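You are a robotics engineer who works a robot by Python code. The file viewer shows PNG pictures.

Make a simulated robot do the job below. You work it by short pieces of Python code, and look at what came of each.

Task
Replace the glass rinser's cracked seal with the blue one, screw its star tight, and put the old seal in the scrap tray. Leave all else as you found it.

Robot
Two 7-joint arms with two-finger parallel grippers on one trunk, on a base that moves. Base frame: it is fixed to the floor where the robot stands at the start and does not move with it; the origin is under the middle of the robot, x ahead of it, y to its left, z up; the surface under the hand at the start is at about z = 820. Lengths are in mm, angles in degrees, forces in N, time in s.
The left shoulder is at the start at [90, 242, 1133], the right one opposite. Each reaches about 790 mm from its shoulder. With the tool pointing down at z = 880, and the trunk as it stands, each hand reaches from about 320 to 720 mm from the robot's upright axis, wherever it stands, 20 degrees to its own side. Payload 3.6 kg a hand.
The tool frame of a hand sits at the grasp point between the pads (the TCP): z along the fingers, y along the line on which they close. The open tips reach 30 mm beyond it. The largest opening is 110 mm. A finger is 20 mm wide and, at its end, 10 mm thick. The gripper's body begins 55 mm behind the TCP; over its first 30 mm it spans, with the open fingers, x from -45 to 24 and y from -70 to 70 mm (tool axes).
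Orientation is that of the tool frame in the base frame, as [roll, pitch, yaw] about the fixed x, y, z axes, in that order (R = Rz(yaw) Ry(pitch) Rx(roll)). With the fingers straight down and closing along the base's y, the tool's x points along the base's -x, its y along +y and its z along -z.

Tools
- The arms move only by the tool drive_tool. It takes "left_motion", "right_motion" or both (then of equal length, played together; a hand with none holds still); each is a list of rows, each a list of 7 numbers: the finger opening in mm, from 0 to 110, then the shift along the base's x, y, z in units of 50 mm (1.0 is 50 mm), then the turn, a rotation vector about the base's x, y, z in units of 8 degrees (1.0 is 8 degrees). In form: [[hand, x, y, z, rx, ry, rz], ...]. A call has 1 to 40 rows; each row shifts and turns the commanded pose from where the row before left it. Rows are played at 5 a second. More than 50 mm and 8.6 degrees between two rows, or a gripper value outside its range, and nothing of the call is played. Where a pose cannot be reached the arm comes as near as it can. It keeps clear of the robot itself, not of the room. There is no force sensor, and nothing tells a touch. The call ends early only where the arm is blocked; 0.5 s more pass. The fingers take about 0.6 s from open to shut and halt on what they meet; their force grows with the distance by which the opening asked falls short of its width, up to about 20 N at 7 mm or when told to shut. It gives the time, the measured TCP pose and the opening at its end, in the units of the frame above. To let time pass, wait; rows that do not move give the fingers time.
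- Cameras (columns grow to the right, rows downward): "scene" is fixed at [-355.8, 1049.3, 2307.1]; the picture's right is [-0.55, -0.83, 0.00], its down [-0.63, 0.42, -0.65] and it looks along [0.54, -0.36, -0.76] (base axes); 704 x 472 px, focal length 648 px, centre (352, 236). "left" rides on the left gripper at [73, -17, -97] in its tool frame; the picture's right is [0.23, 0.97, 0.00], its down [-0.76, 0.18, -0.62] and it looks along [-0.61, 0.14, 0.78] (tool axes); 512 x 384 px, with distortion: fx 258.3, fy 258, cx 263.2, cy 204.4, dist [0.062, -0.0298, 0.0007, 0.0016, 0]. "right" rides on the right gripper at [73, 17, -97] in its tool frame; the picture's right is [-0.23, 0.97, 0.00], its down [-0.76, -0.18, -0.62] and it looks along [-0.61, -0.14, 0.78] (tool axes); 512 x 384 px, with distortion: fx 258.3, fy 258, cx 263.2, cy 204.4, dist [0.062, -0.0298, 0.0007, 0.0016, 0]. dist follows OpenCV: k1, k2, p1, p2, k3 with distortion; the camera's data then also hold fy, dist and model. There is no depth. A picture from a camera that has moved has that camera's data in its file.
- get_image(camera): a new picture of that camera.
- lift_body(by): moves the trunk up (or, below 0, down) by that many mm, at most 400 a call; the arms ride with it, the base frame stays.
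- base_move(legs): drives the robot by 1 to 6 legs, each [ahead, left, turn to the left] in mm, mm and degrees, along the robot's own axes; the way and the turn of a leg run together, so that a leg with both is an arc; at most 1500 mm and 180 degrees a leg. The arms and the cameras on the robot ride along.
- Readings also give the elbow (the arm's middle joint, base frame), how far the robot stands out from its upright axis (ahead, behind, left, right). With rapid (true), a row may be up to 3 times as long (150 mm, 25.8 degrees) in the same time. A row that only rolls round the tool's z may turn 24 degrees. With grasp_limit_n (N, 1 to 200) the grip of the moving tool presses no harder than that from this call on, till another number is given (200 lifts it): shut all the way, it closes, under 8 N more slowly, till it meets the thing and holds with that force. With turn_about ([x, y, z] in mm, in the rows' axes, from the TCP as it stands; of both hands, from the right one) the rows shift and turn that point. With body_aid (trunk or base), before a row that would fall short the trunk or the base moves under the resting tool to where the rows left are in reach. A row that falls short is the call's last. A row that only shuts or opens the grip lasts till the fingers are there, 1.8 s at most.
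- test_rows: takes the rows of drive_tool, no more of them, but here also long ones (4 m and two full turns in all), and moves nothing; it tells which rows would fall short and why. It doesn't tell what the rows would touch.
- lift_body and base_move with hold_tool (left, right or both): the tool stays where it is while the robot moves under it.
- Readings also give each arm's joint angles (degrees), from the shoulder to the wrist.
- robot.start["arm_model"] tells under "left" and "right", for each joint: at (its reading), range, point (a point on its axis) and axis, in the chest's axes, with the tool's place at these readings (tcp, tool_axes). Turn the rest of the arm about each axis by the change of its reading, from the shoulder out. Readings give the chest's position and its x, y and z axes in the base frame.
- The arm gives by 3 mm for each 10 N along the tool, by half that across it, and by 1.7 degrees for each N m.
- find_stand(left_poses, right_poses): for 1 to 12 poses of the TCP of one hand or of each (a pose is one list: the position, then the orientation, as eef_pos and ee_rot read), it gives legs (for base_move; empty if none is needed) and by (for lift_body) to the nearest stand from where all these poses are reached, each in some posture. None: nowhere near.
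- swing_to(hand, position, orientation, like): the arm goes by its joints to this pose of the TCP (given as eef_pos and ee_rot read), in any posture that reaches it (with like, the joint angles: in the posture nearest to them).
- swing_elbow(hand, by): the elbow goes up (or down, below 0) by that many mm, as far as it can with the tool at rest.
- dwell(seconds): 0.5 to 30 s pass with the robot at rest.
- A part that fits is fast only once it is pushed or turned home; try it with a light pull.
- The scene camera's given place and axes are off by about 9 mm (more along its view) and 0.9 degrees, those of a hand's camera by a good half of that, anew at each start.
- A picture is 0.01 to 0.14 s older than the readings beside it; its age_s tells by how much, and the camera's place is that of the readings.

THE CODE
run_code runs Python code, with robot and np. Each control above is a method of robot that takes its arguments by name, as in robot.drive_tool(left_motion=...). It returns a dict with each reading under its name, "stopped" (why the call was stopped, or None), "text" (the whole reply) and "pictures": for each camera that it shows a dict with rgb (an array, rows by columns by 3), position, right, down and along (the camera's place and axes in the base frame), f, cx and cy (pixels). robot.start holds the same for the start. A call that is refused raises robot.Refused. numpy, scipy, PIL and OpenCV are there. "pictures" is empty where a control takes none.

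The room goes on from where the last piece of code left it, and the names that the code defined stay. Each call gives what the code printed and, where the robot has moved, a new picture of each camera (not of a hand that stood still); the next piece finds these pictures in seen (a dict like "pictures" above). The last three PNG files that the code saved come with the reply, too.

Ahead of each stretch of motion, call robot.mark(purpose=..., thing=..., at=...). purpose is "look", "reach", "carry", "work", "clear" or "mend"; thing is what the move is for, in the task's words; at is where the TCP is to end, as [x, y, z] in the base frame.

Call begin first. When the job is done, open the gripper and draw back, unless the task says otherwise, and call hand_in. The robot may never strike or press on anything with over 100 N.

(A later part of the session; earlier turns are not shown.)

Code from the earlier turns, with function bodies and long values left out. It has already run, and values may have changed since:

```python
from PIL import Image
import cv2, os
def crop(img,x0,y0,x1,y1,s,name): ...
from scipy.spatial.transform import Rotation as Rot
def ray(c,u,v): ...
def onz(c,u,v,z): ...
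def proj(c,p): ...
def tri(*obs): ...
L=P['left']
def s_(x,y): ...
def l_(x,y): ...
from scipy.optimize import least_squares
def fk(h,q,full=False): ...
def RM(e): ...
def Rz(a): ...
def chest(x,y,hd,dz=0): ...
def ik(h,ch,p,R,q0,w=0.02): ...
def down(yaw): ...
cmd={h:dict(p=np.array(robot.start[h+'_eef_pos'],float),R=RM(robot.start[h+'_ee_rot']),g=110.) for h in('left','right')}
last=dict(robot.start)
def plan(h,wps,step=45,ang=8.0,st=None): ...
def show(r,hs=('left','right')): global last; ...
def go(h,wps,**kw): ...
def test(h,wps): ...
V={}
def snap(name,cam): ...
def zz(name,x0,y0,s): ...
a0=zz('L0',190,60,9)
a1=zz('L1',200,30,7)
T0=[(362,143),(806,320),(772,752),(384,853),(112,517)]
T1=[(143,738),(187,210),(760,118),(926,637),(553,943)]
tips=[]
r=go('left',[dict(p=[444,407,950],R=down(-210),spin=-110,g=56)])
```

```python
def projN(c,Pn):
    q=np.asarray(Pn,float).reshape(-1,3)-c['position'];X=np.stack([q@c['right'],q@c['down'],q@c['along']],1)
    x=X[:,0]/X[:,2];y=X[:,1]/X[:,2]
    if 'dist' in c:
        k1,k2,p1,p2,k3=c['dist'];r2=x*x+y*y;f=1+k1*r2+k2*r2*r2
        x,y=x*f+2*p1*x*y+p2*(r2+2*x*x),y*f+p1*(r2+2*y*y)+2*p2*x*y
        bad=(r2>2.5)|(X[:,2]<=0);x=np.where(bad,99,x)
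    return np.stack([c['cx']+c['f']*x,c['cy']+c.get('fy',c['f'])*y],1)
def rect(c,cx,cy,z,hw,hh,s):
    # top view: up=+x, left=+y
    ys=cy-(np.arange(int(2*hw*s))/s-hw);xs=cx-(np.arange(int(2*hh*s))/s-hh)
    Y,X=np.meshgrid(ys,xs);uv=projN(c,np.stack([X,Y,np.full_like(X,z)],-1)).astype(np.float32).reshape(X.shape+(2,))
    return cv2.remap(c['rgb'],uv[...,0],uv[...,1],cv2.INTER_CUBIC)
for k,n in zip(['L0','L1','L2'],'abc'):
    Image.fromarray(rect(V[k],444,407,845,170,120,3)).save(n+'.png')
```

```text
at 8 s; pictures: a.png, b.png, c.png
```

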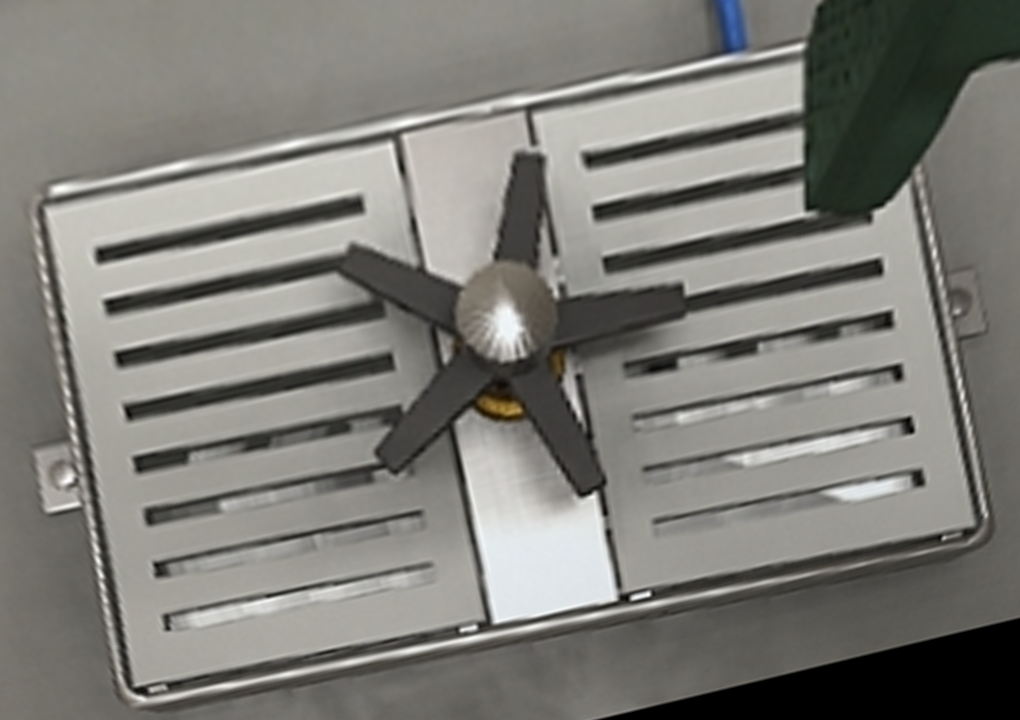

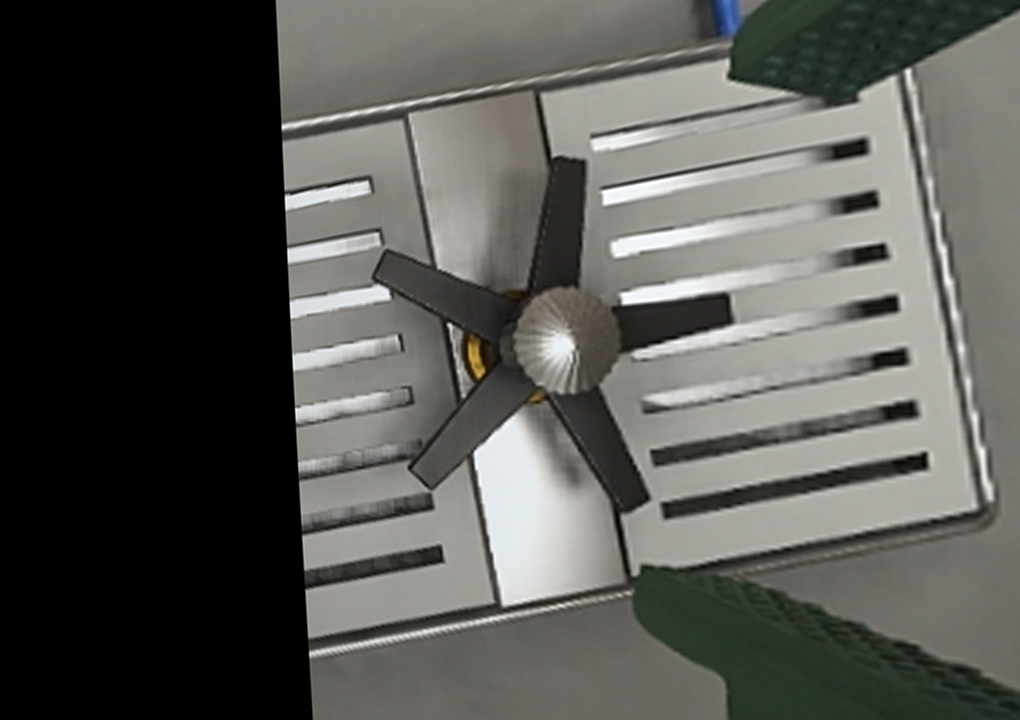

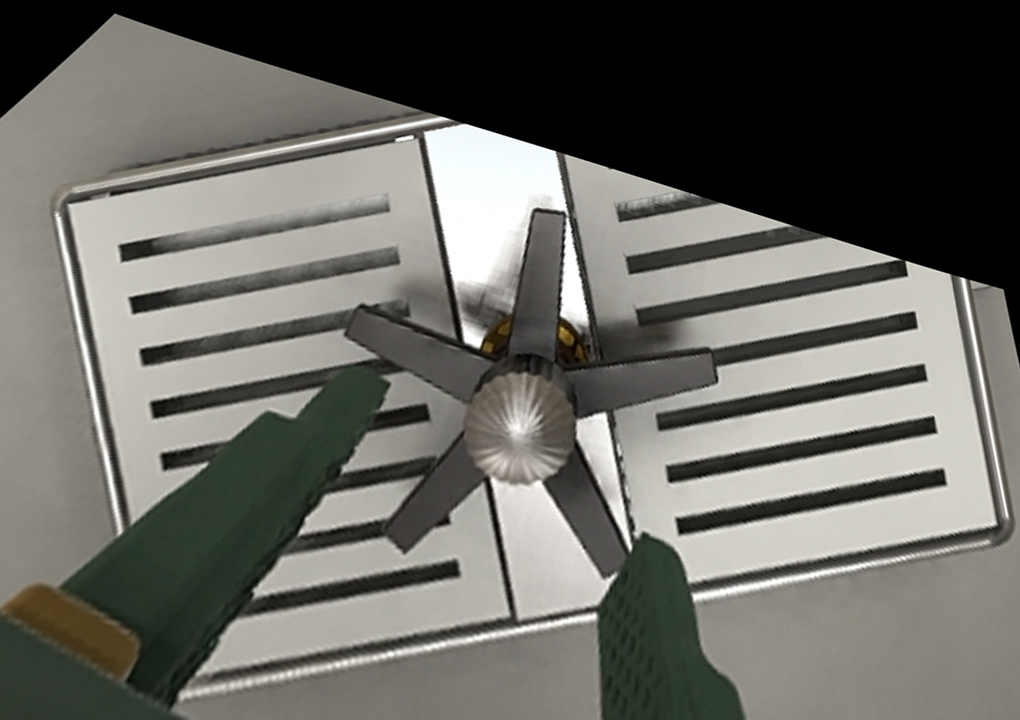

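```python
def rpx(name,x,y,cx=444,cy=407,z=845,hw=170,hh=120,s=3):
    return projN(V[name],[cx-(y/s-hh),cy-(x/s-hw),z])[0]
obs={
'li1':dict(L0=(363,203),L1=(372,184),L2=(389,202)),'li4':dict(L0=(393,361),L1=(402,342)),'li8':dict(L0=(434,572),L1=(443,554),L2=(459,568)),
'lo1':dict(L0=(97,255),L2=(120,253)),'lo3':dict(L0=(116,360),L2=(141,357)),'lo5':dict(L0=(136,465),L2=(162,461)),
'ri1':dict(L0=(584,161),L1=(591,144)),'ri2':dict(L0=(594,213),L1=(601,196),L2=(617,212)),'ri3':dict(L0=(604,265),L1=(611,248),L2=(627,264)),
'ri7':dict(L0=(643,475),L1=(652,458),L2=(668,474)),'ri8':dict(L0=(654,528),L1=(662,511),L2=(678,526)),
'ro4':dict(L0=(882,267),L1=(888,251),L2=(906,268)),'ro6':dict(L0=(902,372),L1=(907,356),L2=(926,372)),'ro8':dict(L0=(924,478),L1=(928,460),L2=(945,477)),
't0':dict(L0=(529,153),L1=(569,158),L2=(548,212)),'t1':dict(L0=(344,258),L1=(381,265),L2=(354,323)),'t2':dict(L0=(386,462),L1=(421,476),L2=(395,543)),
't3':dict(L0=(593,489),L1=(636,503)),'t4':dict(L0=(683,301),L1=(730,311),L2=(716,367)),'knob':dict(L0=(506,311),L1=(567,340),L2=(520,430))}
OB={k:{n:rpx(n,*p) for n,p in d.items()} for k,d in obs.items()}
def corr(c,m,w=None):
    A=np.stack([c['right'],c['down'],c['along']],1);u,_,vt=np.linalg.svd(A);A=u@vt
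    p=c['position']+A@m[:3];A=A@Rot.from_rotvec(np.radians(m[3:6])).as_matrix()
    if w is not None:
        piv=c['position']+A[:,2]*100
        Rw=Rot.from_rotvec(np.radians(w[3:])).as_matrix();p=piv+Rw@(p-piv)+w[:3];A=Rw@A
    d=dict(c);d.update(position=p,right=A[:,0],down=A[:,1],along=A[:,2]);return d
def bundle(OB,views,planar,extra=None):
    keys=list(OB);X0=np.array([tri(*[(V[n],*uv) for n,uv in OB[k].items()])[0] for k in keys]);nv=len(views)
    def f(x):
        m=x[:6];W=x[6:6+6*nv].reshape(nv,6);X=x[6+6*nv:].reshape(-1,3)
        cs={n:corr(V[n],m,W[i]) for i,n in enumerate(views)}
        res=[m[:3]/3,m[3:]/0.4,(W[:,:3]/0.4).ravel(),(W[:,3:]/0.1).ravel()]
        for k,Xk in zip(keys,X):
            for n,uv in OB[k].items(): res.append((projN(cs[n],Xk)[0]-uv)/0.35)
        zs=np.array([X[keys.index(k),2] for k in planar]);res.append((zs-zs.mean())/0.3)
        if extra: res.append(extra(m,dict(zip(keys,X))))
        return np.concatenate(res)
    r=least_squares(f,np.r_[np.zeros(6+6*nv),X0.ravel()])
    cov=np.linalg.inv(r.jac.T@r.jac);sd=np.sqrt(np.diag(cov))
    print('rms',np.sqrt(np.mean(r.fun**2)).round(2),'m',r.x[:6].round(2).tolist(),'sd',sd[:6].round(2).tolist())
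    return r.x[:6],dict(zip(keys,r.x[6+6*nv:].reshape(-1,3))),dict(zip(keys,sd[6+6*nv:].reshape(-1,3)))
mL,X,SD=bundle(OB,['L0','L1','L2'],[k for k in OB if k[0] in 'lr'])
for k in X: print(k,X[k],SD[k])
print('star c',np.mean([X['t%d'%i] for i in range(5)],0))
c=corr(V['L2'],mL);R2=RM(last['left_ee_rot']);p2=np.array(last['left_eef_pos'])
a2=zz('L2',170,50,5)
for p in [(248,452),(797,572),(738,705)]:
    o,d=ray(c,*a2(*p)[1:]);ol=R2.T@(o-p2);dl=R2.T@d
    print([ (ol+dl*(z-ol[2])/dl[2]) for z in (25,30)])
```

```text
rms 0.45 m [-5.52, -1.16, -0.91, -0.32, 0.13, 0.24] sd [0.72, 1.98, 2.4, 0.14, 0.24, 0.3]
li1 [498.5 452.2 844.2] [0.6 0.6 3.2]
li4 [445.6 442.4 844.2] [0.5 0.4 3.2]
li8 [374.9 428.9 844.2] [0.5 0.5 3.2]
lo1 [481.6 542.  844.2] [1.  0.9 3.2]
lo3 [446.6 535.4 844.2] [0.9 0.7 3.2]
lo5 [411.4 528.7 844.1] [0.9 0.7 3.2]
ri1 [512.2 378.6 844.2] [0.7 0.7 3.2]
ri2 [494.8 375.6 844.2] [0.5 0.6 3.2]
ri3 [477.4 372.3 844.2] [0.5 0.5 3.2]
ri7 [406.9 358.8 844.3] [0.5 0.5 3.2]
ri8 [389.2 355.4 844.2] [0.5 0.5 3.2]
ro4 [476.  278.9 844.3] [0.9 0.8 3.2]
ro6 [441.  272.2 844.2] [1.  0.7 3.2]
ro8 [405.6 265.5 844.2] [1.  0.8 3.2]
t0 [498.5 397.4 874.7] [0.5 0.6 3.2]
t1 [466.8 453.3 873.9] [0.5 0.5 3.2]
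t2 [404.  441.5 874.4] [0.4 0.4 3.2]
t3 [395.8 377.2 872.7] [0.5 0.5 3.3]
t4 [453.4 349.2 873.1] [0.6 0.5 3.2]
knob [443.6 404.  890.4] [0.4 0.4 3.2]
star c [443.7 403.7 873.8]
[array([ 12.7, -30.6,  25. ]), array([ 10.2, -31. ,  30. ])]
[array([12. , 28.6, 25. ]), array([ 9.5, 30.7, 30. ])]
[array([-6. , 28.7, 25. ]), array([-9.3, 30.8, 30. ])]
at 8 s; pictures: none, as the robot has not moved
```

```python
AX=np.array([443.6,403.9])
r=go('left',[dict(p=[*AX,920],spin=-10,g=46,gnow=True,n=2),dict(p=[*AX,908],n=2)])
V['L3']=dict(r['pictures']['left'])
crop(V['L3']['rgb'],190,90,370,270,5,'a.png')
c=corr(V['L3'],mL)
print('pred knob',(projN(c,X['knob'])[0]+.5-[190,90])*5)
```

```text
t 8.7 stopped None
left [442.8, 402.5, 908.3] [179.8, 0.3, -40.0] gap 45.7 q [-45.0, 107.4, 44.7, 111.1, 120.7, -89.2, -159.6] err [-0.8 -1.4  0.3] [0.  0.4 0. ]
Traceback (most recent call last):
  File "code12", line 4, in <module>
    V['L3']=dict(r['pictures']['left'])
                 ~~~~~~~~~~~~~^^^^^^^^
KeyError: 'left'
at 9 s; pictures: scene, left
```

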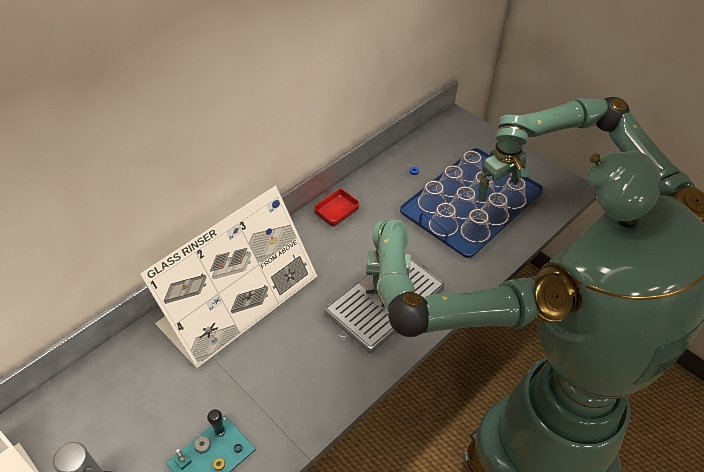

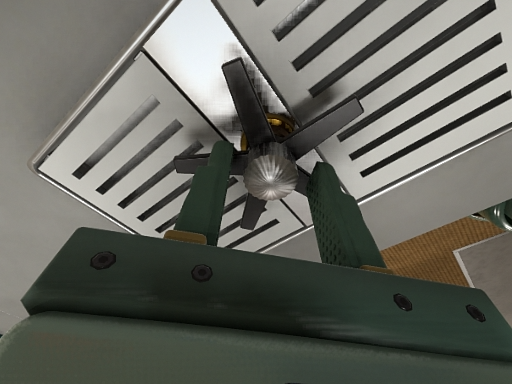

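```python
V['L3']=dict(seen['left'])
def overlay(c,x0,y0,x1,y1,s,name,curves=(),gamma=1.0):
    im=cv2.resize(c['rgb'][y0:y1,x0:x1],None,fx=s,fy=s,interpolation=cv2.INTER_CUBIC)
    if gamma!=1: im=(255*(im/255.)**gamma).astype(np.uint8)
    for P3,col in curves:
        uv=(projN(c,P3)+.5-[x0,y0])*s
        for p in uv: cv2.circle(im,(int(round(p[0])),int(round(p[1]))),1 if len(uv)>8 else 3,col,-1)
    Image.fromarray(im).save(name)
def circ(p,r,n=48,R=np.eye(3)):
    a=np.linspace(0,2*np.pi,n,endpoint=False);return np.array(p)+np.stack([r*np.cos(a),r*np.sin(a),0*a],1)@R.T
def pose(h,r=None):
    r=r or last;return np.array(r[h+'_eef_pos'],float),RM(r[h+'_ee_rot'])
c=corr(V['L3'],mL);p,R=pose('left')
fing=np.array([p+R@[x,y,30] for x in(-10,10) for y in(-22.9,22.9)])
overlay(c,190,90,370,270,5,'a.png',[(circ([*AX,890],14.5),(255,0,0)),(circ([*AX,874],14.5),(0,255,255)),(fing,(255,255,0)),(circ(p+R@[0,0,18],14.5),(0,255,0))],gamma=0.7)
```

```text
at 9 s; pictures: a.png
```

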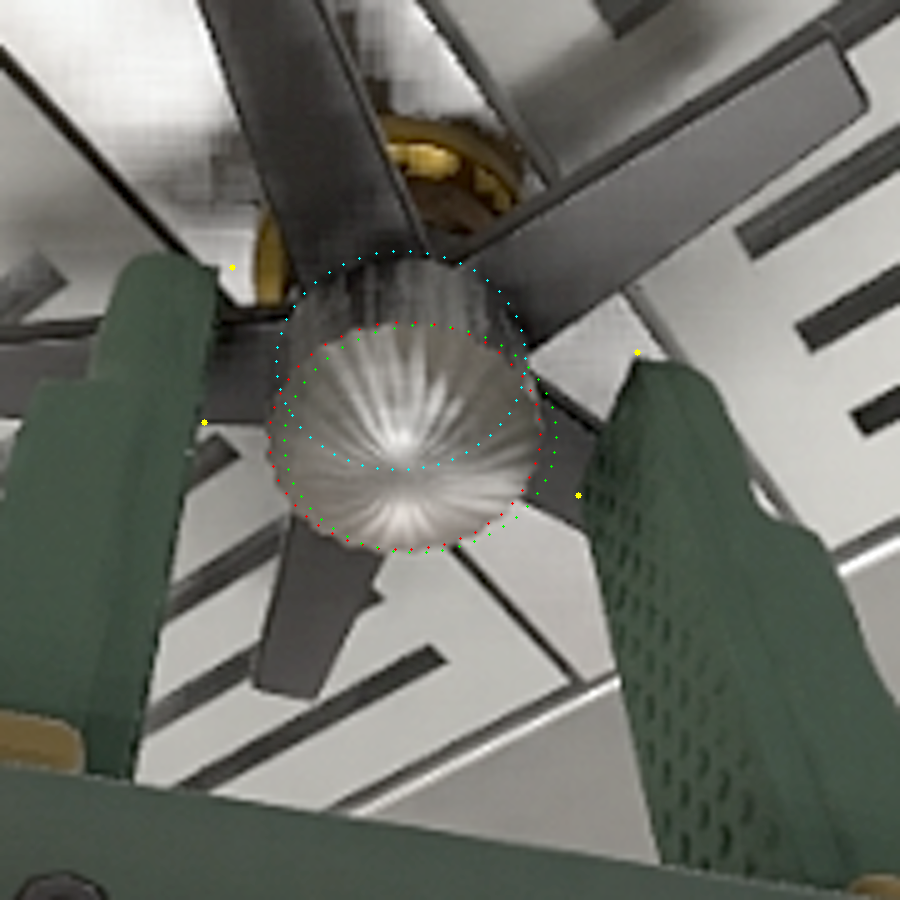

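```python
r=go('left',[dict(d=[0.4,0.8,0],g=0,gnow=True),dict(n=3)])
snap('L4','left')
robot.mark(purpose='work',thing="unscrew the rinser's star",at=[*AX,910])
r=go('left',[dict(spin=120,d=[0,0,0.8])])
snap('L5','left')
crop(V['L4']['rgb'],150,40,390,260,4,'a.png');crop(V['L5']['rgb'],150,40,390,260,4,'b.png')
```

```text
t 9.9 stopped None
left [444.2, 403.1, 907.6] [180.0, 0.1, -39.8] gap 28.8 q [-45.0, 107.0, 44.7, 111.2, 120.3, -88.9, -159.8] err [ 0.2 -1.6 -0.4] [0.1 0.1 0.2]
t 13.3 stopped None
left [443.1, 403.1, 908.6] [180.0, 0.0, 80.0] gap 28.7 q [-38.9, 110.4, 34.8, 110.6, 120.4, -82.5, -42.9] err [-0.9 -1.6 -0.2] [-0.  0.  0.]
at 13 s; pictures: scene, left, a.png, b.png
```

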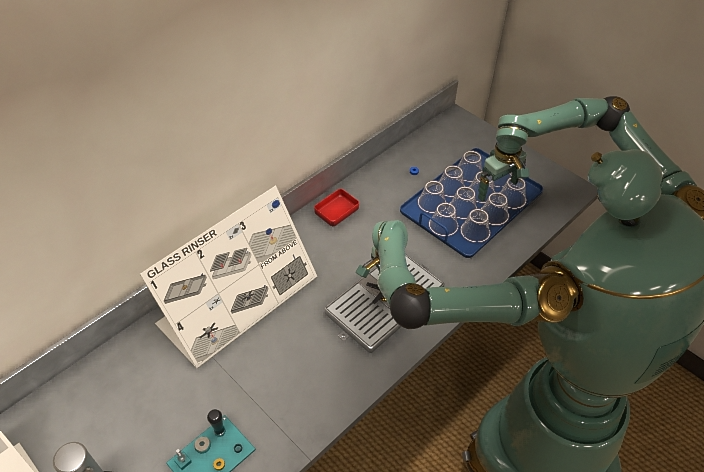

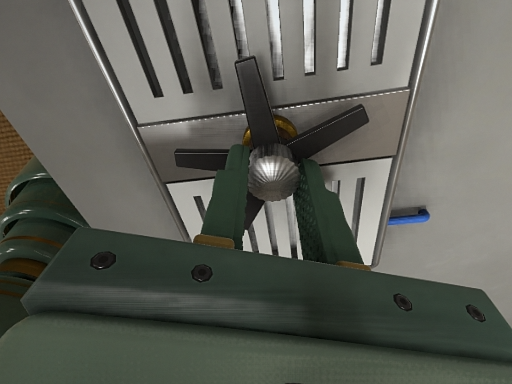

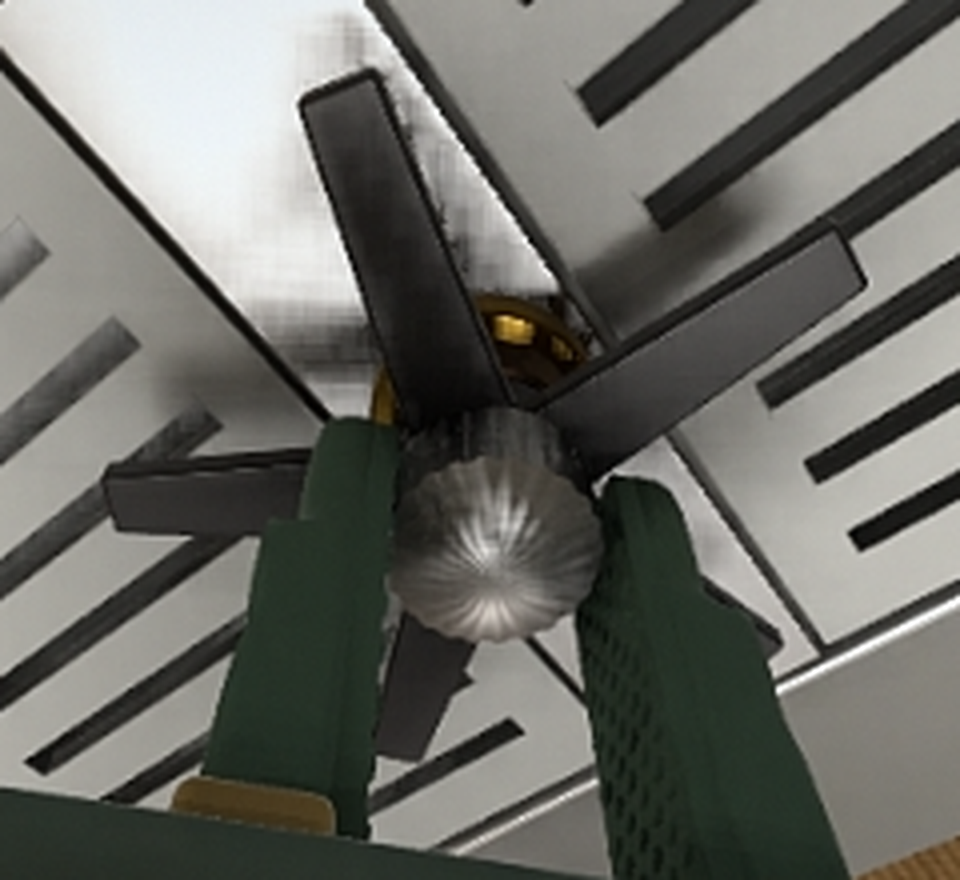

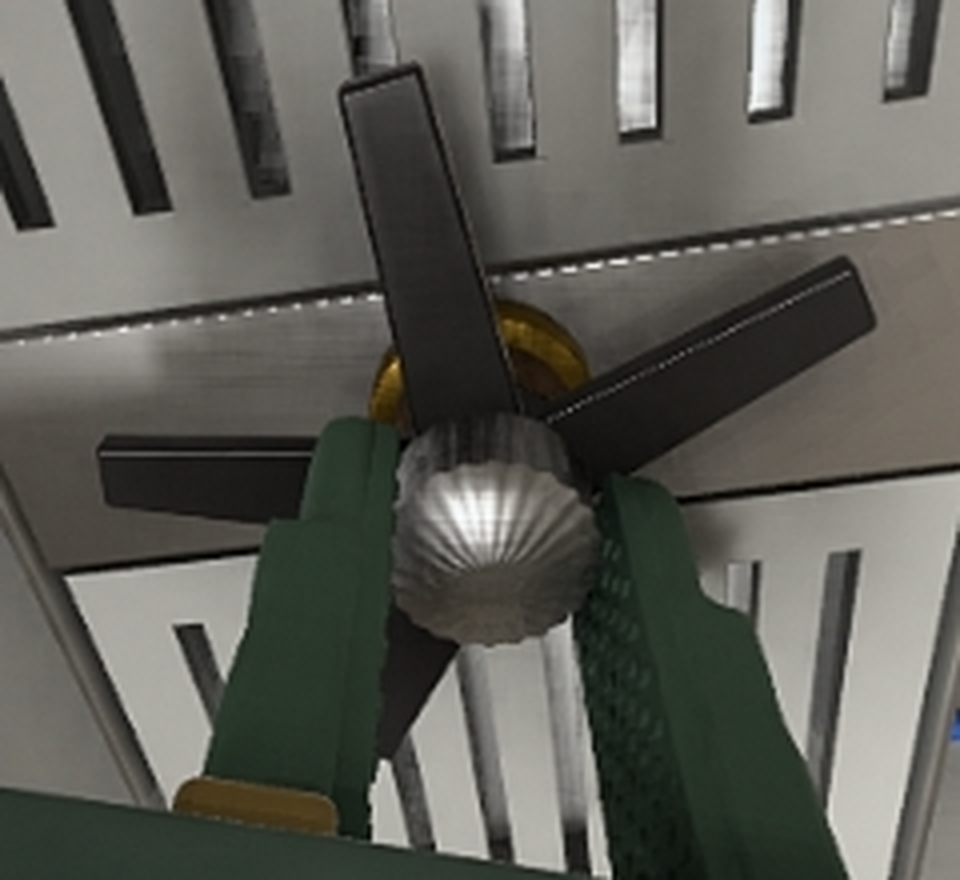

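```python
print([l for l in r['text'].split('\n') if 'allow' in l])
test('left',[dict(spin=208,d=[0,0,1.6])])
r=go('left',[dict(spin=208,d=[0,0,1.6])])
print([l for l in r['text'].split('\n') if 'allow' in l])
snap('L6','left')
crop(V['L6']['rgb'],150,40,390,260,4,'a.png')
```

```text
["left joints allow a turn about the tool's z of: [130.0, -250.0]"]
26 every row is in reach
t 18.9 stopped None
left [443.9, 402.8, 910.9] [180.0, 0.0, -72.0] gap 28.7 q [-23.2, 134.8, 1.7, 110.9, 133.2, -51.1, 144.7] err [-0.1 -1.9  0.5] [0. 0. 0.]
["left joints allow a turn about the tool's z of: [340.0, -40.0]"]
at 19 s; pictures: scene, left, a.png
```

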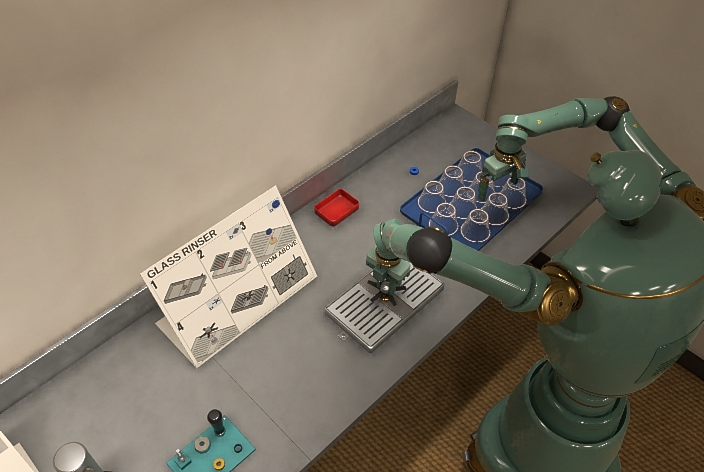

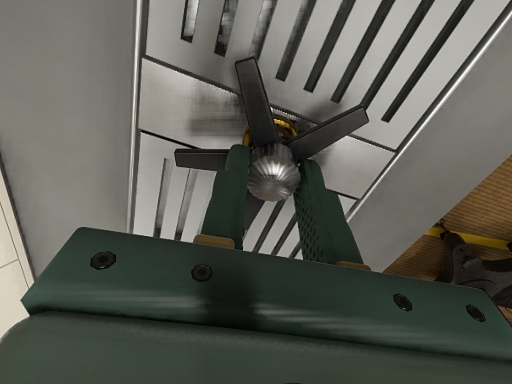

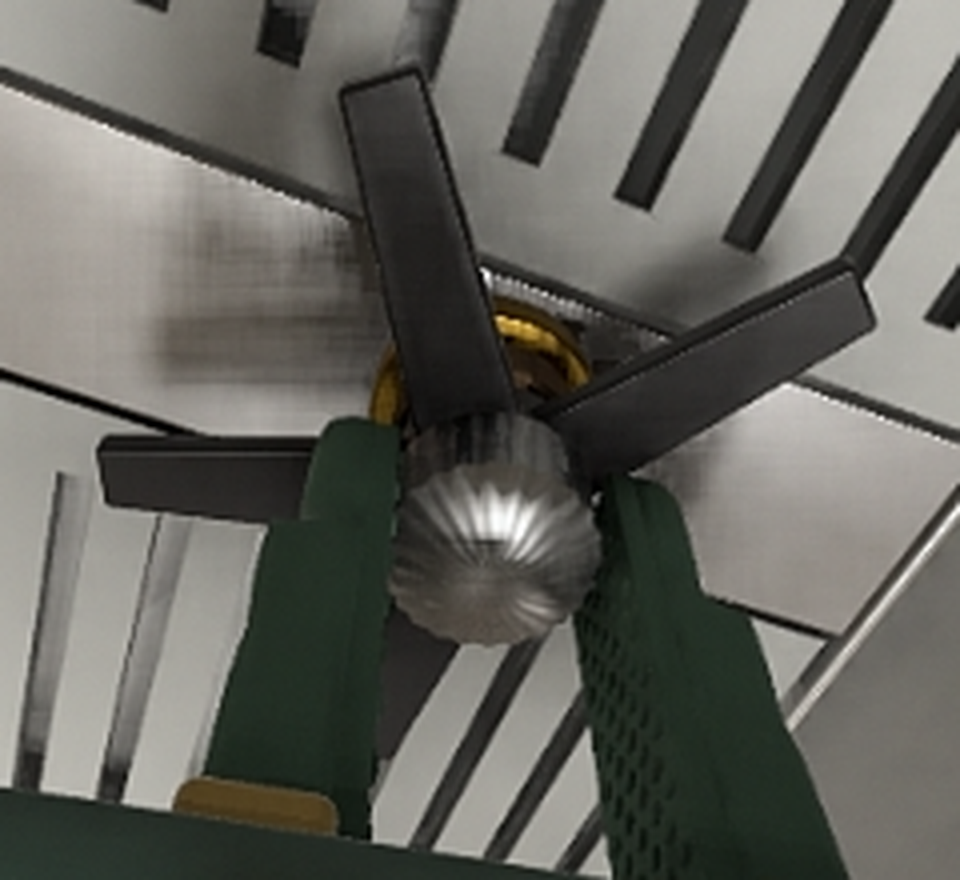

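```python
r=go('left',[dict(spin=32,d=[0,-0.8,0.4]),dict(d=[0,0,4],n=2)])
snap('L7','left')
crop(V['L7']['rgb'],150,40,390,260,4,'a.png')
```

```text
t 20.2 stopped None
left [443.9, 402.9, 911.0] [180.0, -0.1, -39.8] gap 28.7 q [-22.9, 141.8, -3.8, 111.2, 140.8, -43.8, 168.4] err [-0.1 -1.  -3.8] [-0.1 -0.1  0.2]
at 20 s; pictures: scene, left, a.png
```

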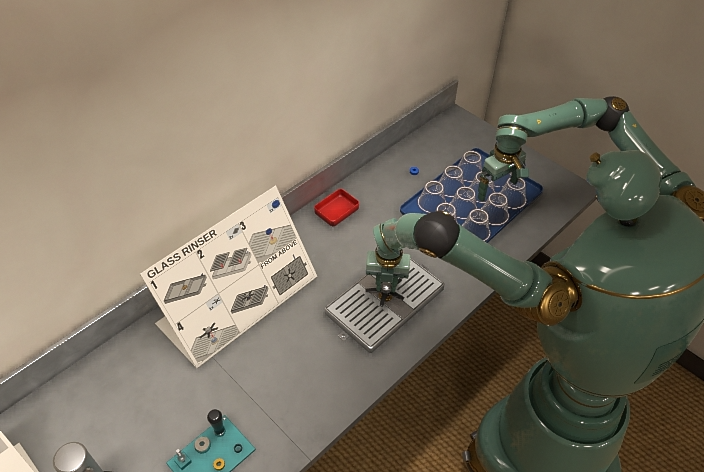

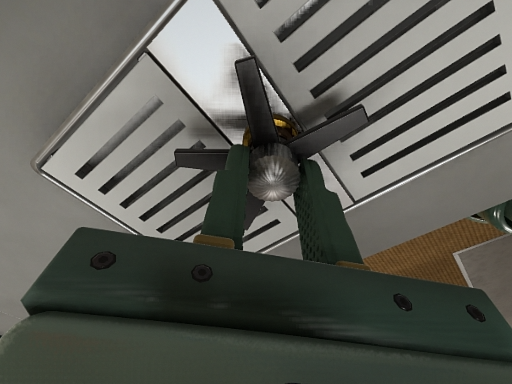

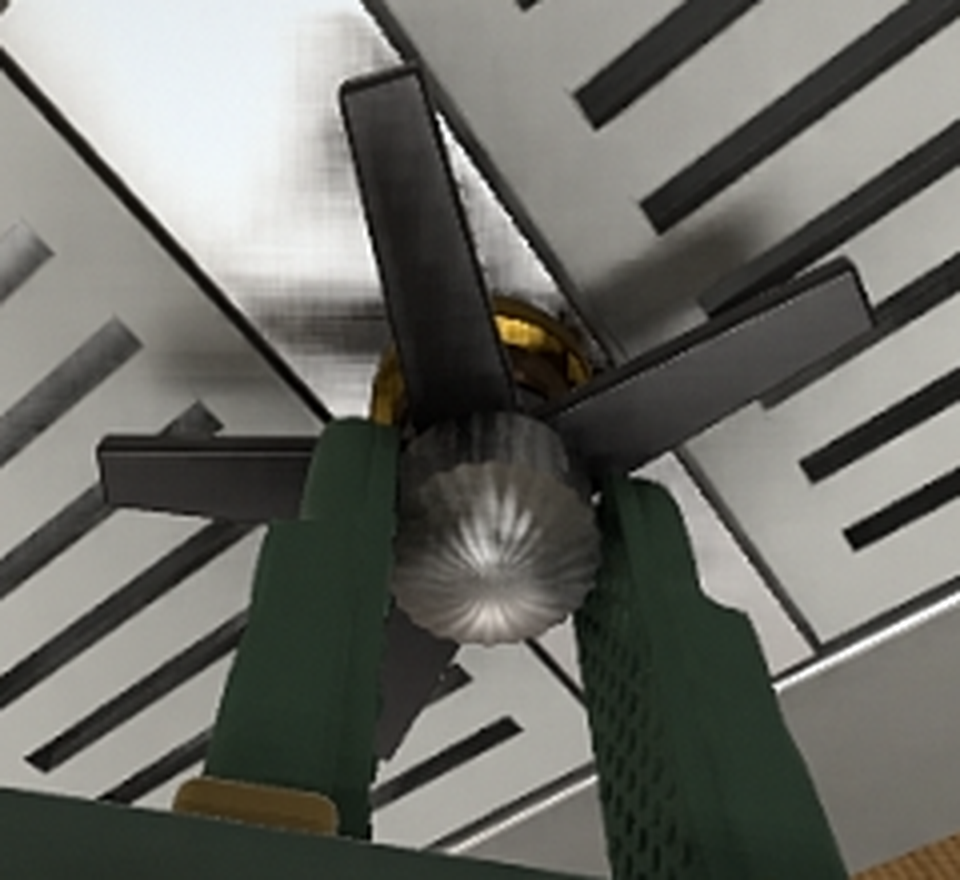

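```python
r=go('left',[dict(p=[443.8,403.6,911.0]),dict(g=44,gnow=True),dict(spin=-345,ang=23)])
snap('L8','left')
print([l for l in r['text'].split('\n') if 'allow' in l])
c=corr(V['L8'],mL);p,R=pose('left')
overlay(c,190,90,370,270,5,'a.png',[(circ([*AX,893],14.5),(255,0,0)),(circ(p+R@[0,0,18],14.5),(0,255,0))],gamma=0.7)
```

```text
t 24.3 stopped None
left [442.4, 402.3, 913.5] [-179.8, 0.3, -25.5] gap 44.3 q [-44.5, 107.4, 44.7, 111.3, 120.9, -89.7, -144.9] err [-1.4 -1.3  2.5] [ 0.3  0.2 -0.5]
["left joints allow a turn about the tool's z of: [30.0, -350.0]"]
at 24 s; pictures: scene, left, a.png
```

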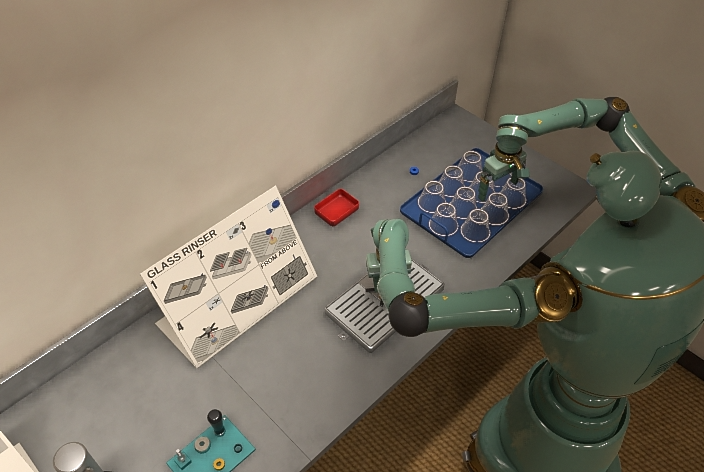

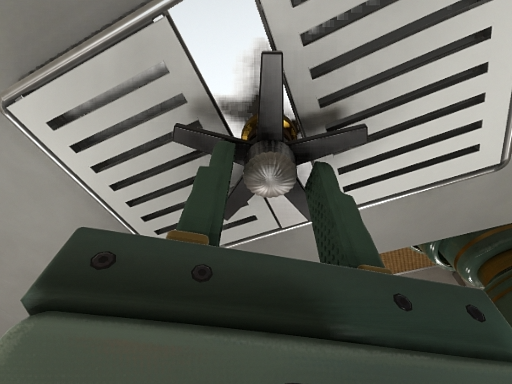

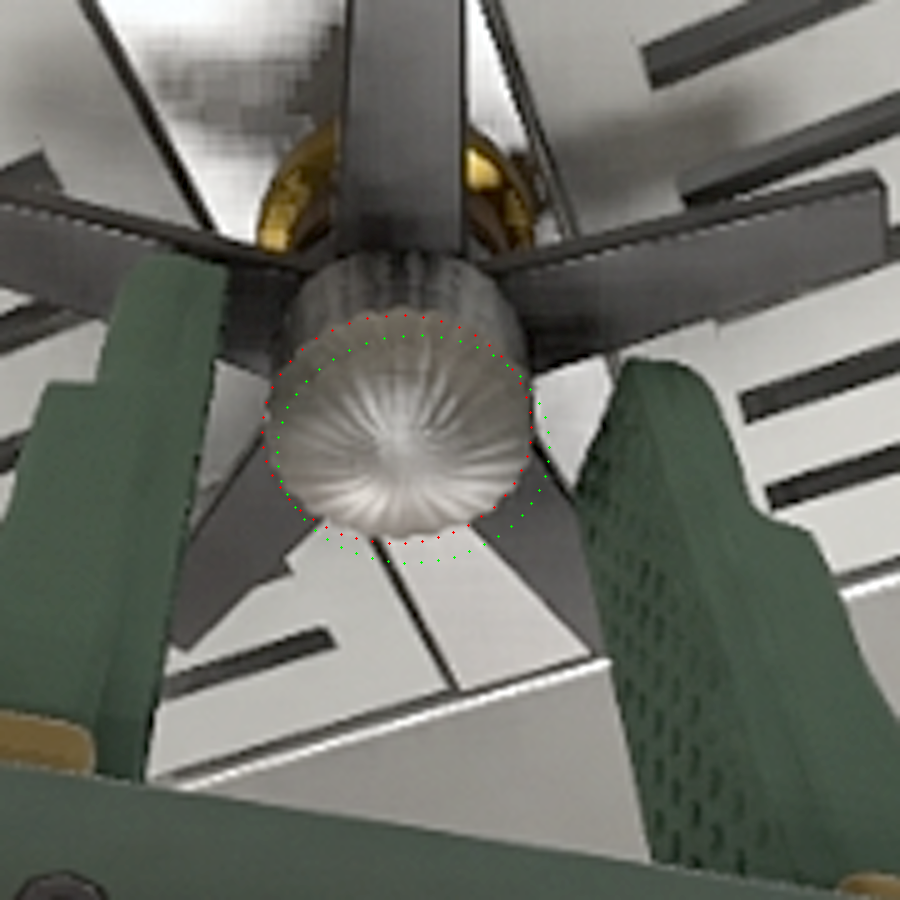

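```python
g=robot.get_image(camera='left');print(g['text']);print(V['L8']['position'],seen['left']['position'],g['pictures']['left']['position'])
```

```text
taken
[ 516.3  385.3 1010.5] [ 516.3  385.3 1010.5] [ 516.3  385.3 1010.5]
at 24 s; pictures: none, as the robot has not moved
```

```python
def rebase(h):
    cmd[h]['p']=np.array(last[h+'_eef_pos'],float)
rebase('left')
r=go('left',[dict(p=[443.6,403.5,910.8],spin=-8),dict(g=0,gnow=True),dict()])
snap('L9','left')
c=corr(V['L9'],mL);p,R=pose('left')
overlay(c,190,90,370,270,5,'a.png',[(circ([*AX,893],14.5),(255,0,0)),(circ(p+R@[0,0,18],14.5),(0,255,0))],gamma=0.7)
```

```text
t 25.3 stopped None
left [444.9, 403.0, 910.8] [-179.8, 0.0, -33.2] gap 28.7 q [-45.3, 106.8, 46.2, 111.1, 121.0, -90.3, -152.6] err [ 1.3 -0.5  0. ] [ 0.2 -0.1 -0.2]
at 25 s; pictures: scene, left, a.png
```

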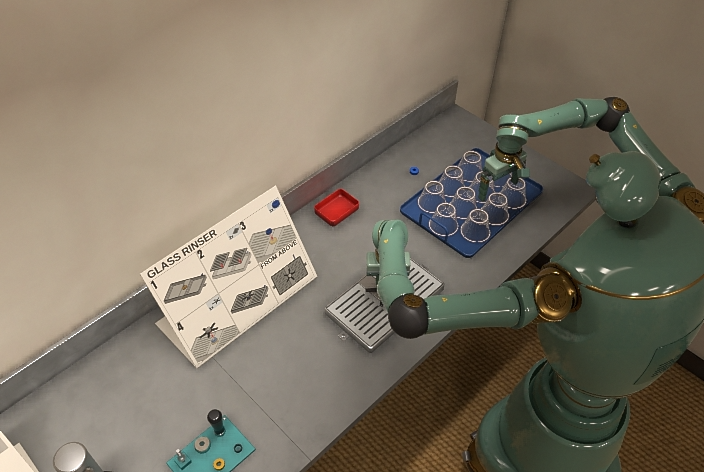

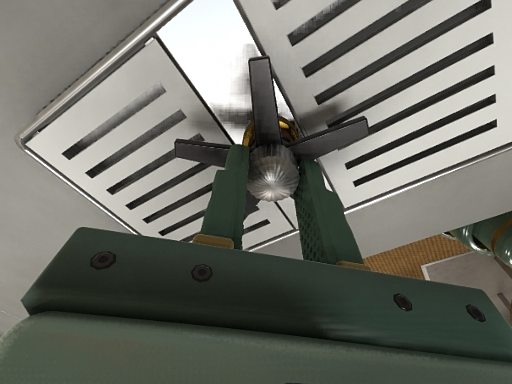

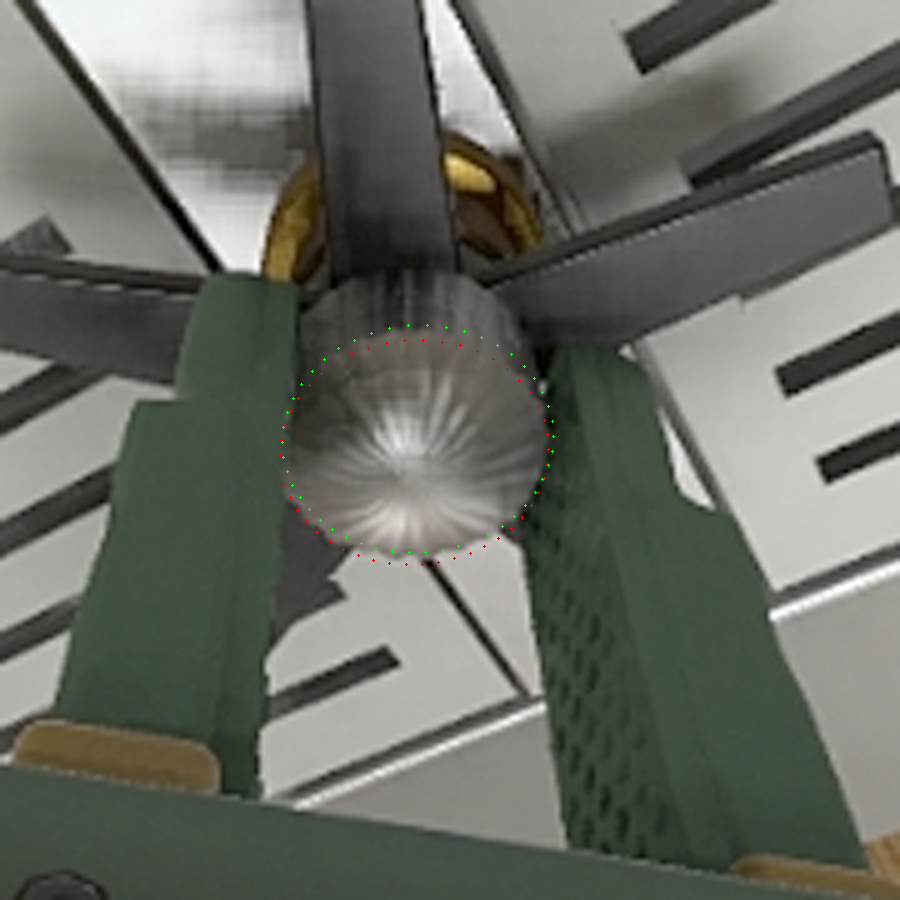

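```python
r=go('left',[dict(spin=24,d=[0,0,2.0]),dict(spin=176,d=[0,0,2.0])])
snap('L10','left')
crop(V['L10']['rgb'],150,40,390,260,4,'a.png')
```

```text
t 30.6 stopped None
left [442.7, 402.9, 912.3] [-179.9, 0.1, 167.0] gap 28.7 q [-24.5, 118.2, 17.2, 111.8, 124.8, -72.8, 38.4] err [-0.9 -0.6 -2.5] [-0.1 -0.1 -0. ]
at 31 s; pictures: scene, left, a.png
```

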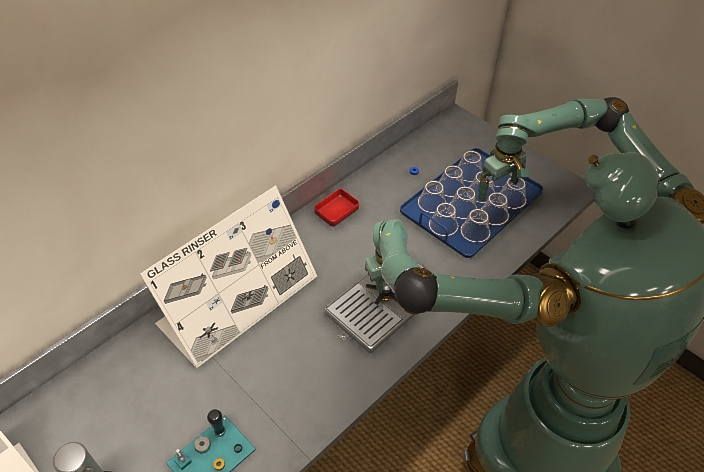

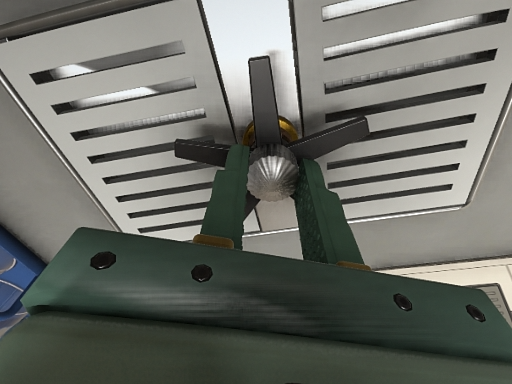

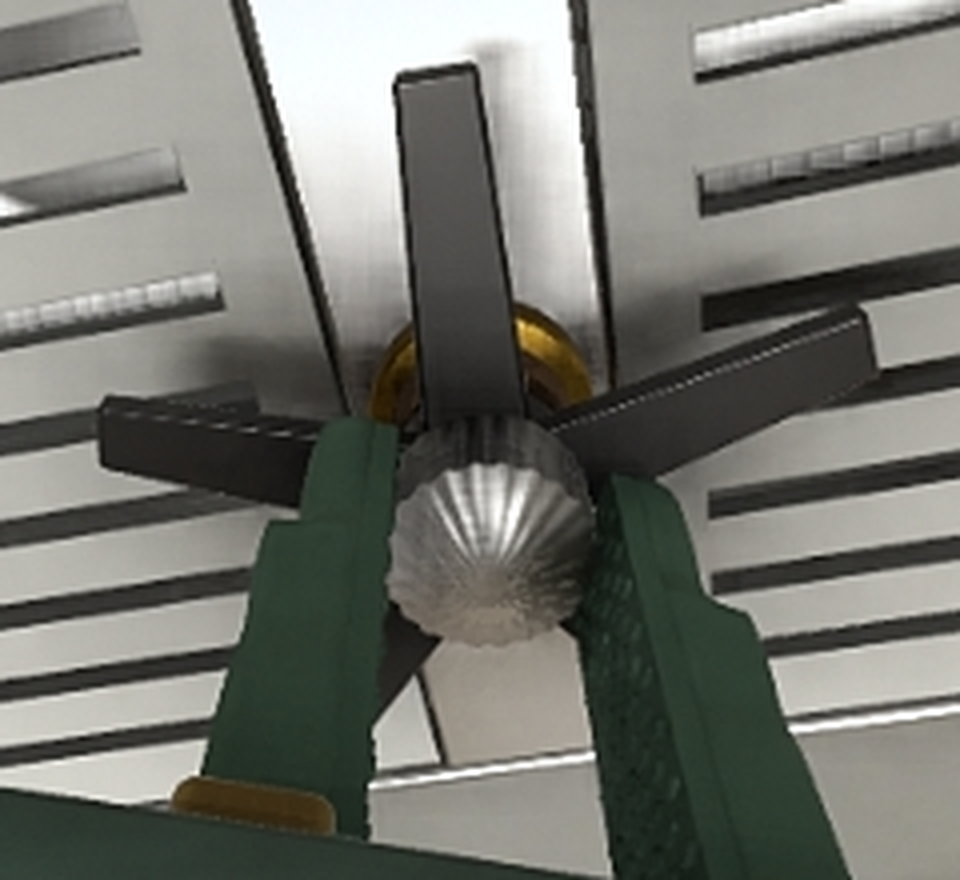

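```python
print([l for l in r['text'].split('\n') if 'allow' in l])
test('left',[dict(spin=152,d=[0,0,1.3])])
r=go('left',[dict(spin=152,d=[0,0,1.3])])
print([l for l in r['text'].split('\n') if 'allow' in l])
snap('L11','left')
crop(V['L11']['rgb'],150,40,390,260,4,'a.png')
```

```text
["left joints allow a turn about the tool's z of: [220.0, -160.0]"]
19 every row is in reach
t 34.7 stopped None
left [444.7, 402.4, 912.0] [179.9, 0.2, -40.9] gap 28.7 q [-21.0, 140.2, -2.6, 111.5, 139.9, -47.1, 169.5] err [ 1.1 -1.1 -4.1] [0.1 0.2 0.1]
["left joints allow a turn about the tool's z of: [360.0, -10.0]"]
at 35 s; pictures: scene, left, a.png
```

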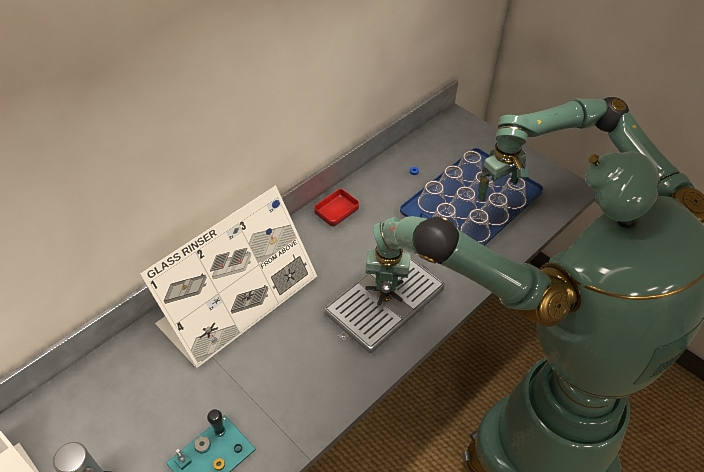

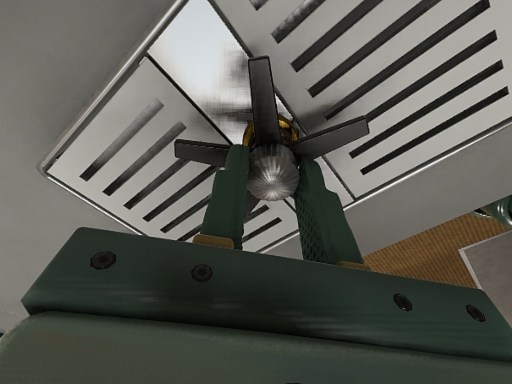

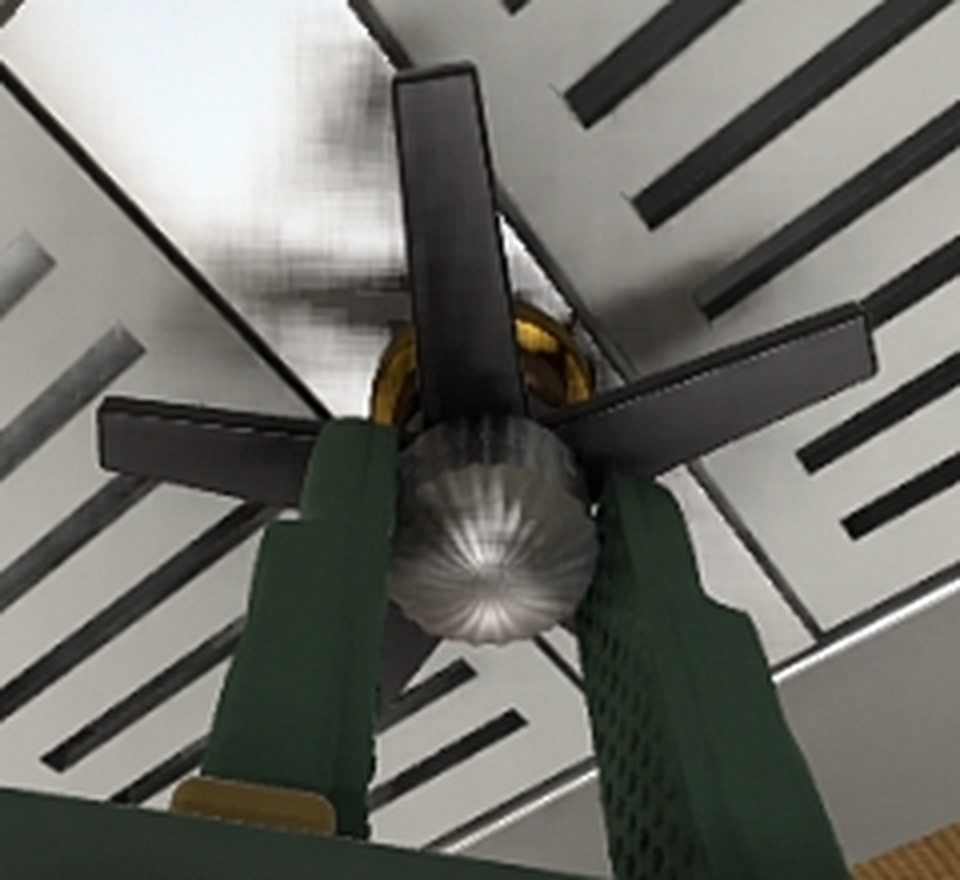

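```python
ZG=844.2
def gray(c): return cv2.cvtColor(c['rgb'],cv2.COLOR_RGB2GRAY).astype(np.float32)
# grate frame
ang=np.degrees(np.arctan2(*(X['li1']-X['li8'])[1::-1]));print(ang,np.linalg.norm(X['li1']-X['li8'])/7,np.linalg.norm(X['li1']-X['lo1']),np.linalg.norm(X['li1']-X['ri1']))
GC=(X['li1']+X['li8']+X['ri1']+X['ri8'])/4;print(GC)
GR=Rz(ang)
def slotpts():
    P_=[];N_=[]
    for sg in(1,-1):
        for i in range(8):
            u=(i-3.5)*17.96
            for v in np.linspace(41,124,10):
                for s in(1,-1): P_.append([u+s*3,sg*v,0]);N_.append([s,0,0])
            for v,s in((37.4,-1),(128.8,1)):
                for du in(-1.2,0,1.2): P_.append([u+du,sg*v,0]);N_.append([0,sg*s,0])
    return GC+np.array(P_)@GR.T,np.array(N_)@GR.T
SP,SN=slotpts()
from scipy.ndimage import map_coordinates
def locate(c0,m,rng=2.0,iters=4,w0=None,free=6,verbose=True):
    """fit camera pose on the slots' edges; returns corrected camera and the shift of the hand from its reading"""
    G=gray(c0);rgb=c0['rgb'].astype(float)
    green=(rgb[...,1]-rgb[...,0]>6)&(rgb[...,1]-rgb[...,2]>3)
    bad=cv2.dilate(green.astype(np.uint8),np.ones((5,5),np.uint8))
    w=np.zeros(6) if w0 is None else np.array(w0,float)
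    for it in range(iters):
        c=corr(c0,m,w);rr=rng if it==0 else min(rng,1.5);ts=np.linspace(-rr,rr+2,int((2*rr+2)/.1)+1);ob=[]
        for p,n in zip(SP,SN):
            uv=projN(c,p+ts[:,None]*n)
            if uv.min()<2 or uv[:,0].max()>509 or uv[:,1].max()>381: continue
            if bad[uv[:,1].round().astype(int),uv[:,0].round().astype(int)].any(): continue
            v=map_coordinates(G,[uv[:,1],uv[:,0]],order=1);out=v[-8:].mean()
            if out<95 or v[-8:].std()>5: continue
            ins=v[:int(2*rr/.1)].min()
            if out-ins<50: continue
            th=(out+ins)/2;k=np.where(v<th)[0].max()
            if k>=len(ts)-9: continue
            f=(th-v[k])/(v[k+1]-v[k]);ob.append((p,n,uv[k]+(uv[k+1]-uv[k])*f))
        P_=np.array([o[0] for o in ob]);N_=np.array([o[1] for o in ob]);U=np.array([o[2] for o in ob])
        T_=np.cross(N_,[0,0,1]);t2=projN(c,P_+T_)-projN(c,P_);n2=np.stack([t2[:,1],-t2[:,0]],1);n2/=np.linalg.norm(n2,axis=1)[:,None]
        f=lambda x:np.r_[((projN(corr(c0,m,x),P_)-U)*n2).sum(1),x[3:]/0.2*0.6]
        s=least_squares(f,w,loss='soft_l1',f_scale=0.3);w=s.x
    if verbose: print('n',len(ob),'med',np.median(abs(s.fun)).round(2),'w',w.round(2).tolist())
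    return corr(c0,m,w),w
for k in ['L3','L4','L5','L6','L7','L8','L9','L10','L11']:
    c,w=locate(V[k],mL);print(k,'true cam z',c['position'][2].round(2),'read',corr(V[k],mL)['position'][2].round(2))
```

```text
10.688489260396492 17.965539032338814 91.35000861702156 74.86590130772292
[443.7 403.8 844.2]
n 235 med 0.1 w [0.92, -0.61, -0.46, 0.23, 0.3, 0.04]
L3 true cam z 1005.21 read 1006.08
n 235 med 0.09 w [-0.17, 0.31, 0.1, 0.2, 0.17, 0.15]
L4 true cam z 1006.03 read 1006.19
n 109 med 0.09 w [-0.73, 1.6, 0.43, -0.21, 0.1, 0.04]
L5 true cam z 1006.5 read 1006.29
n 137 med 0.09 w [-0.43, -0.78, 0.35, 0.29, 0.01, 0.02]
L6 true cam z 1007.38 read 1007.3
n 247 med 0.1 w [0.29, -1.84, -0.12, 0.28, 0.28, 0.06]
L7 true cam z 1007.17 read 1007.69
n 276 med 0.13 w [1.11, 0.06, -0.63, 0.26, 0.4, 0.05]
L8 true cam z 1009.39 read 1010.5
n 269 med 0.11 w [0.21, -0.62, -1.35, 0.38, 0.37, -0.03]
L9 true cam z 1007.82 read 1009.69
n 282 med 0.13 w [-1.46, 0.1, -0.12, -0.1, -0.34, 0.03]
L10 true cam z 1008.91 read 1009.4
n 243 med 0.09 w [-0.88, 1.14, 0.81, 0.22, 0.17, -0.05]
L11 true cam z 1009.51 read 1008.98
at 35 s; pictures: none, as the robot has not moved
```

```python
cmd['left']['p']=np.array([444.7,403.5,913.6])
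AX=np.array([443.7,403.8])
r=go('left',[dict(p=[*AX,911.3]),dict(g=44,gnow=True),dict(spin=-352,ang=23.5),dict(g=0,gnow=True),dict()])
snap('L12','left');c,w=locate(V['L12'],mL);print(c['position'])
print([l for l in r['text'].split('\n') if 'allow' in l])
r=go('left',[dict(spin=24,d=[0,0,2.0]),dict(spin=176,d=[0,0,1.0])])
snap('L13','left');c,w=locate(V['L13'],mL);print(c['position'])
crop(V['L12']['rgb'],150,40,390,260,4,'a.png');crop(V['L13']['rgb'],150,40,390,260,4,'b.png')
```

```text
t 39.3 stopped None
left [442.7, 404.4, 913.8] [-180.0, 0.3, -33.1] gap 29.3 q [-44.5, 106.2, 46.8, 111.5, 122.0, -92.3, -151.8] err [-1.   0.6  2.5] [ 0.2  0.3 -0.1]
n 268 med 0.11 w [0.36, 0.01, 0.49, 0.25, 0.38, -0.07]
[ 518.3  382.3 1010.9]
["left joints allow a turn about the tool's z of: [20.0, -360.0]"]
t 44.7 stopped None
left [444.8, 402.0, 914.3] [180.0, 0.5, 166.9] gap 29.3 q [-28.8, 113.7, 24.6, 111.6, 122.9, -78.5, 41.4] err [ 1.1 -1.8  0. ] [-0.1 -0.5 -0.1]
n 282 med 0.12 w [-1.28, -0.19, -0.26, -0.27, -0.38, 0.04]
[ 365.9  399.1 1011.6]
at 45 s; pictures: scene, left, a.png, b.png
```

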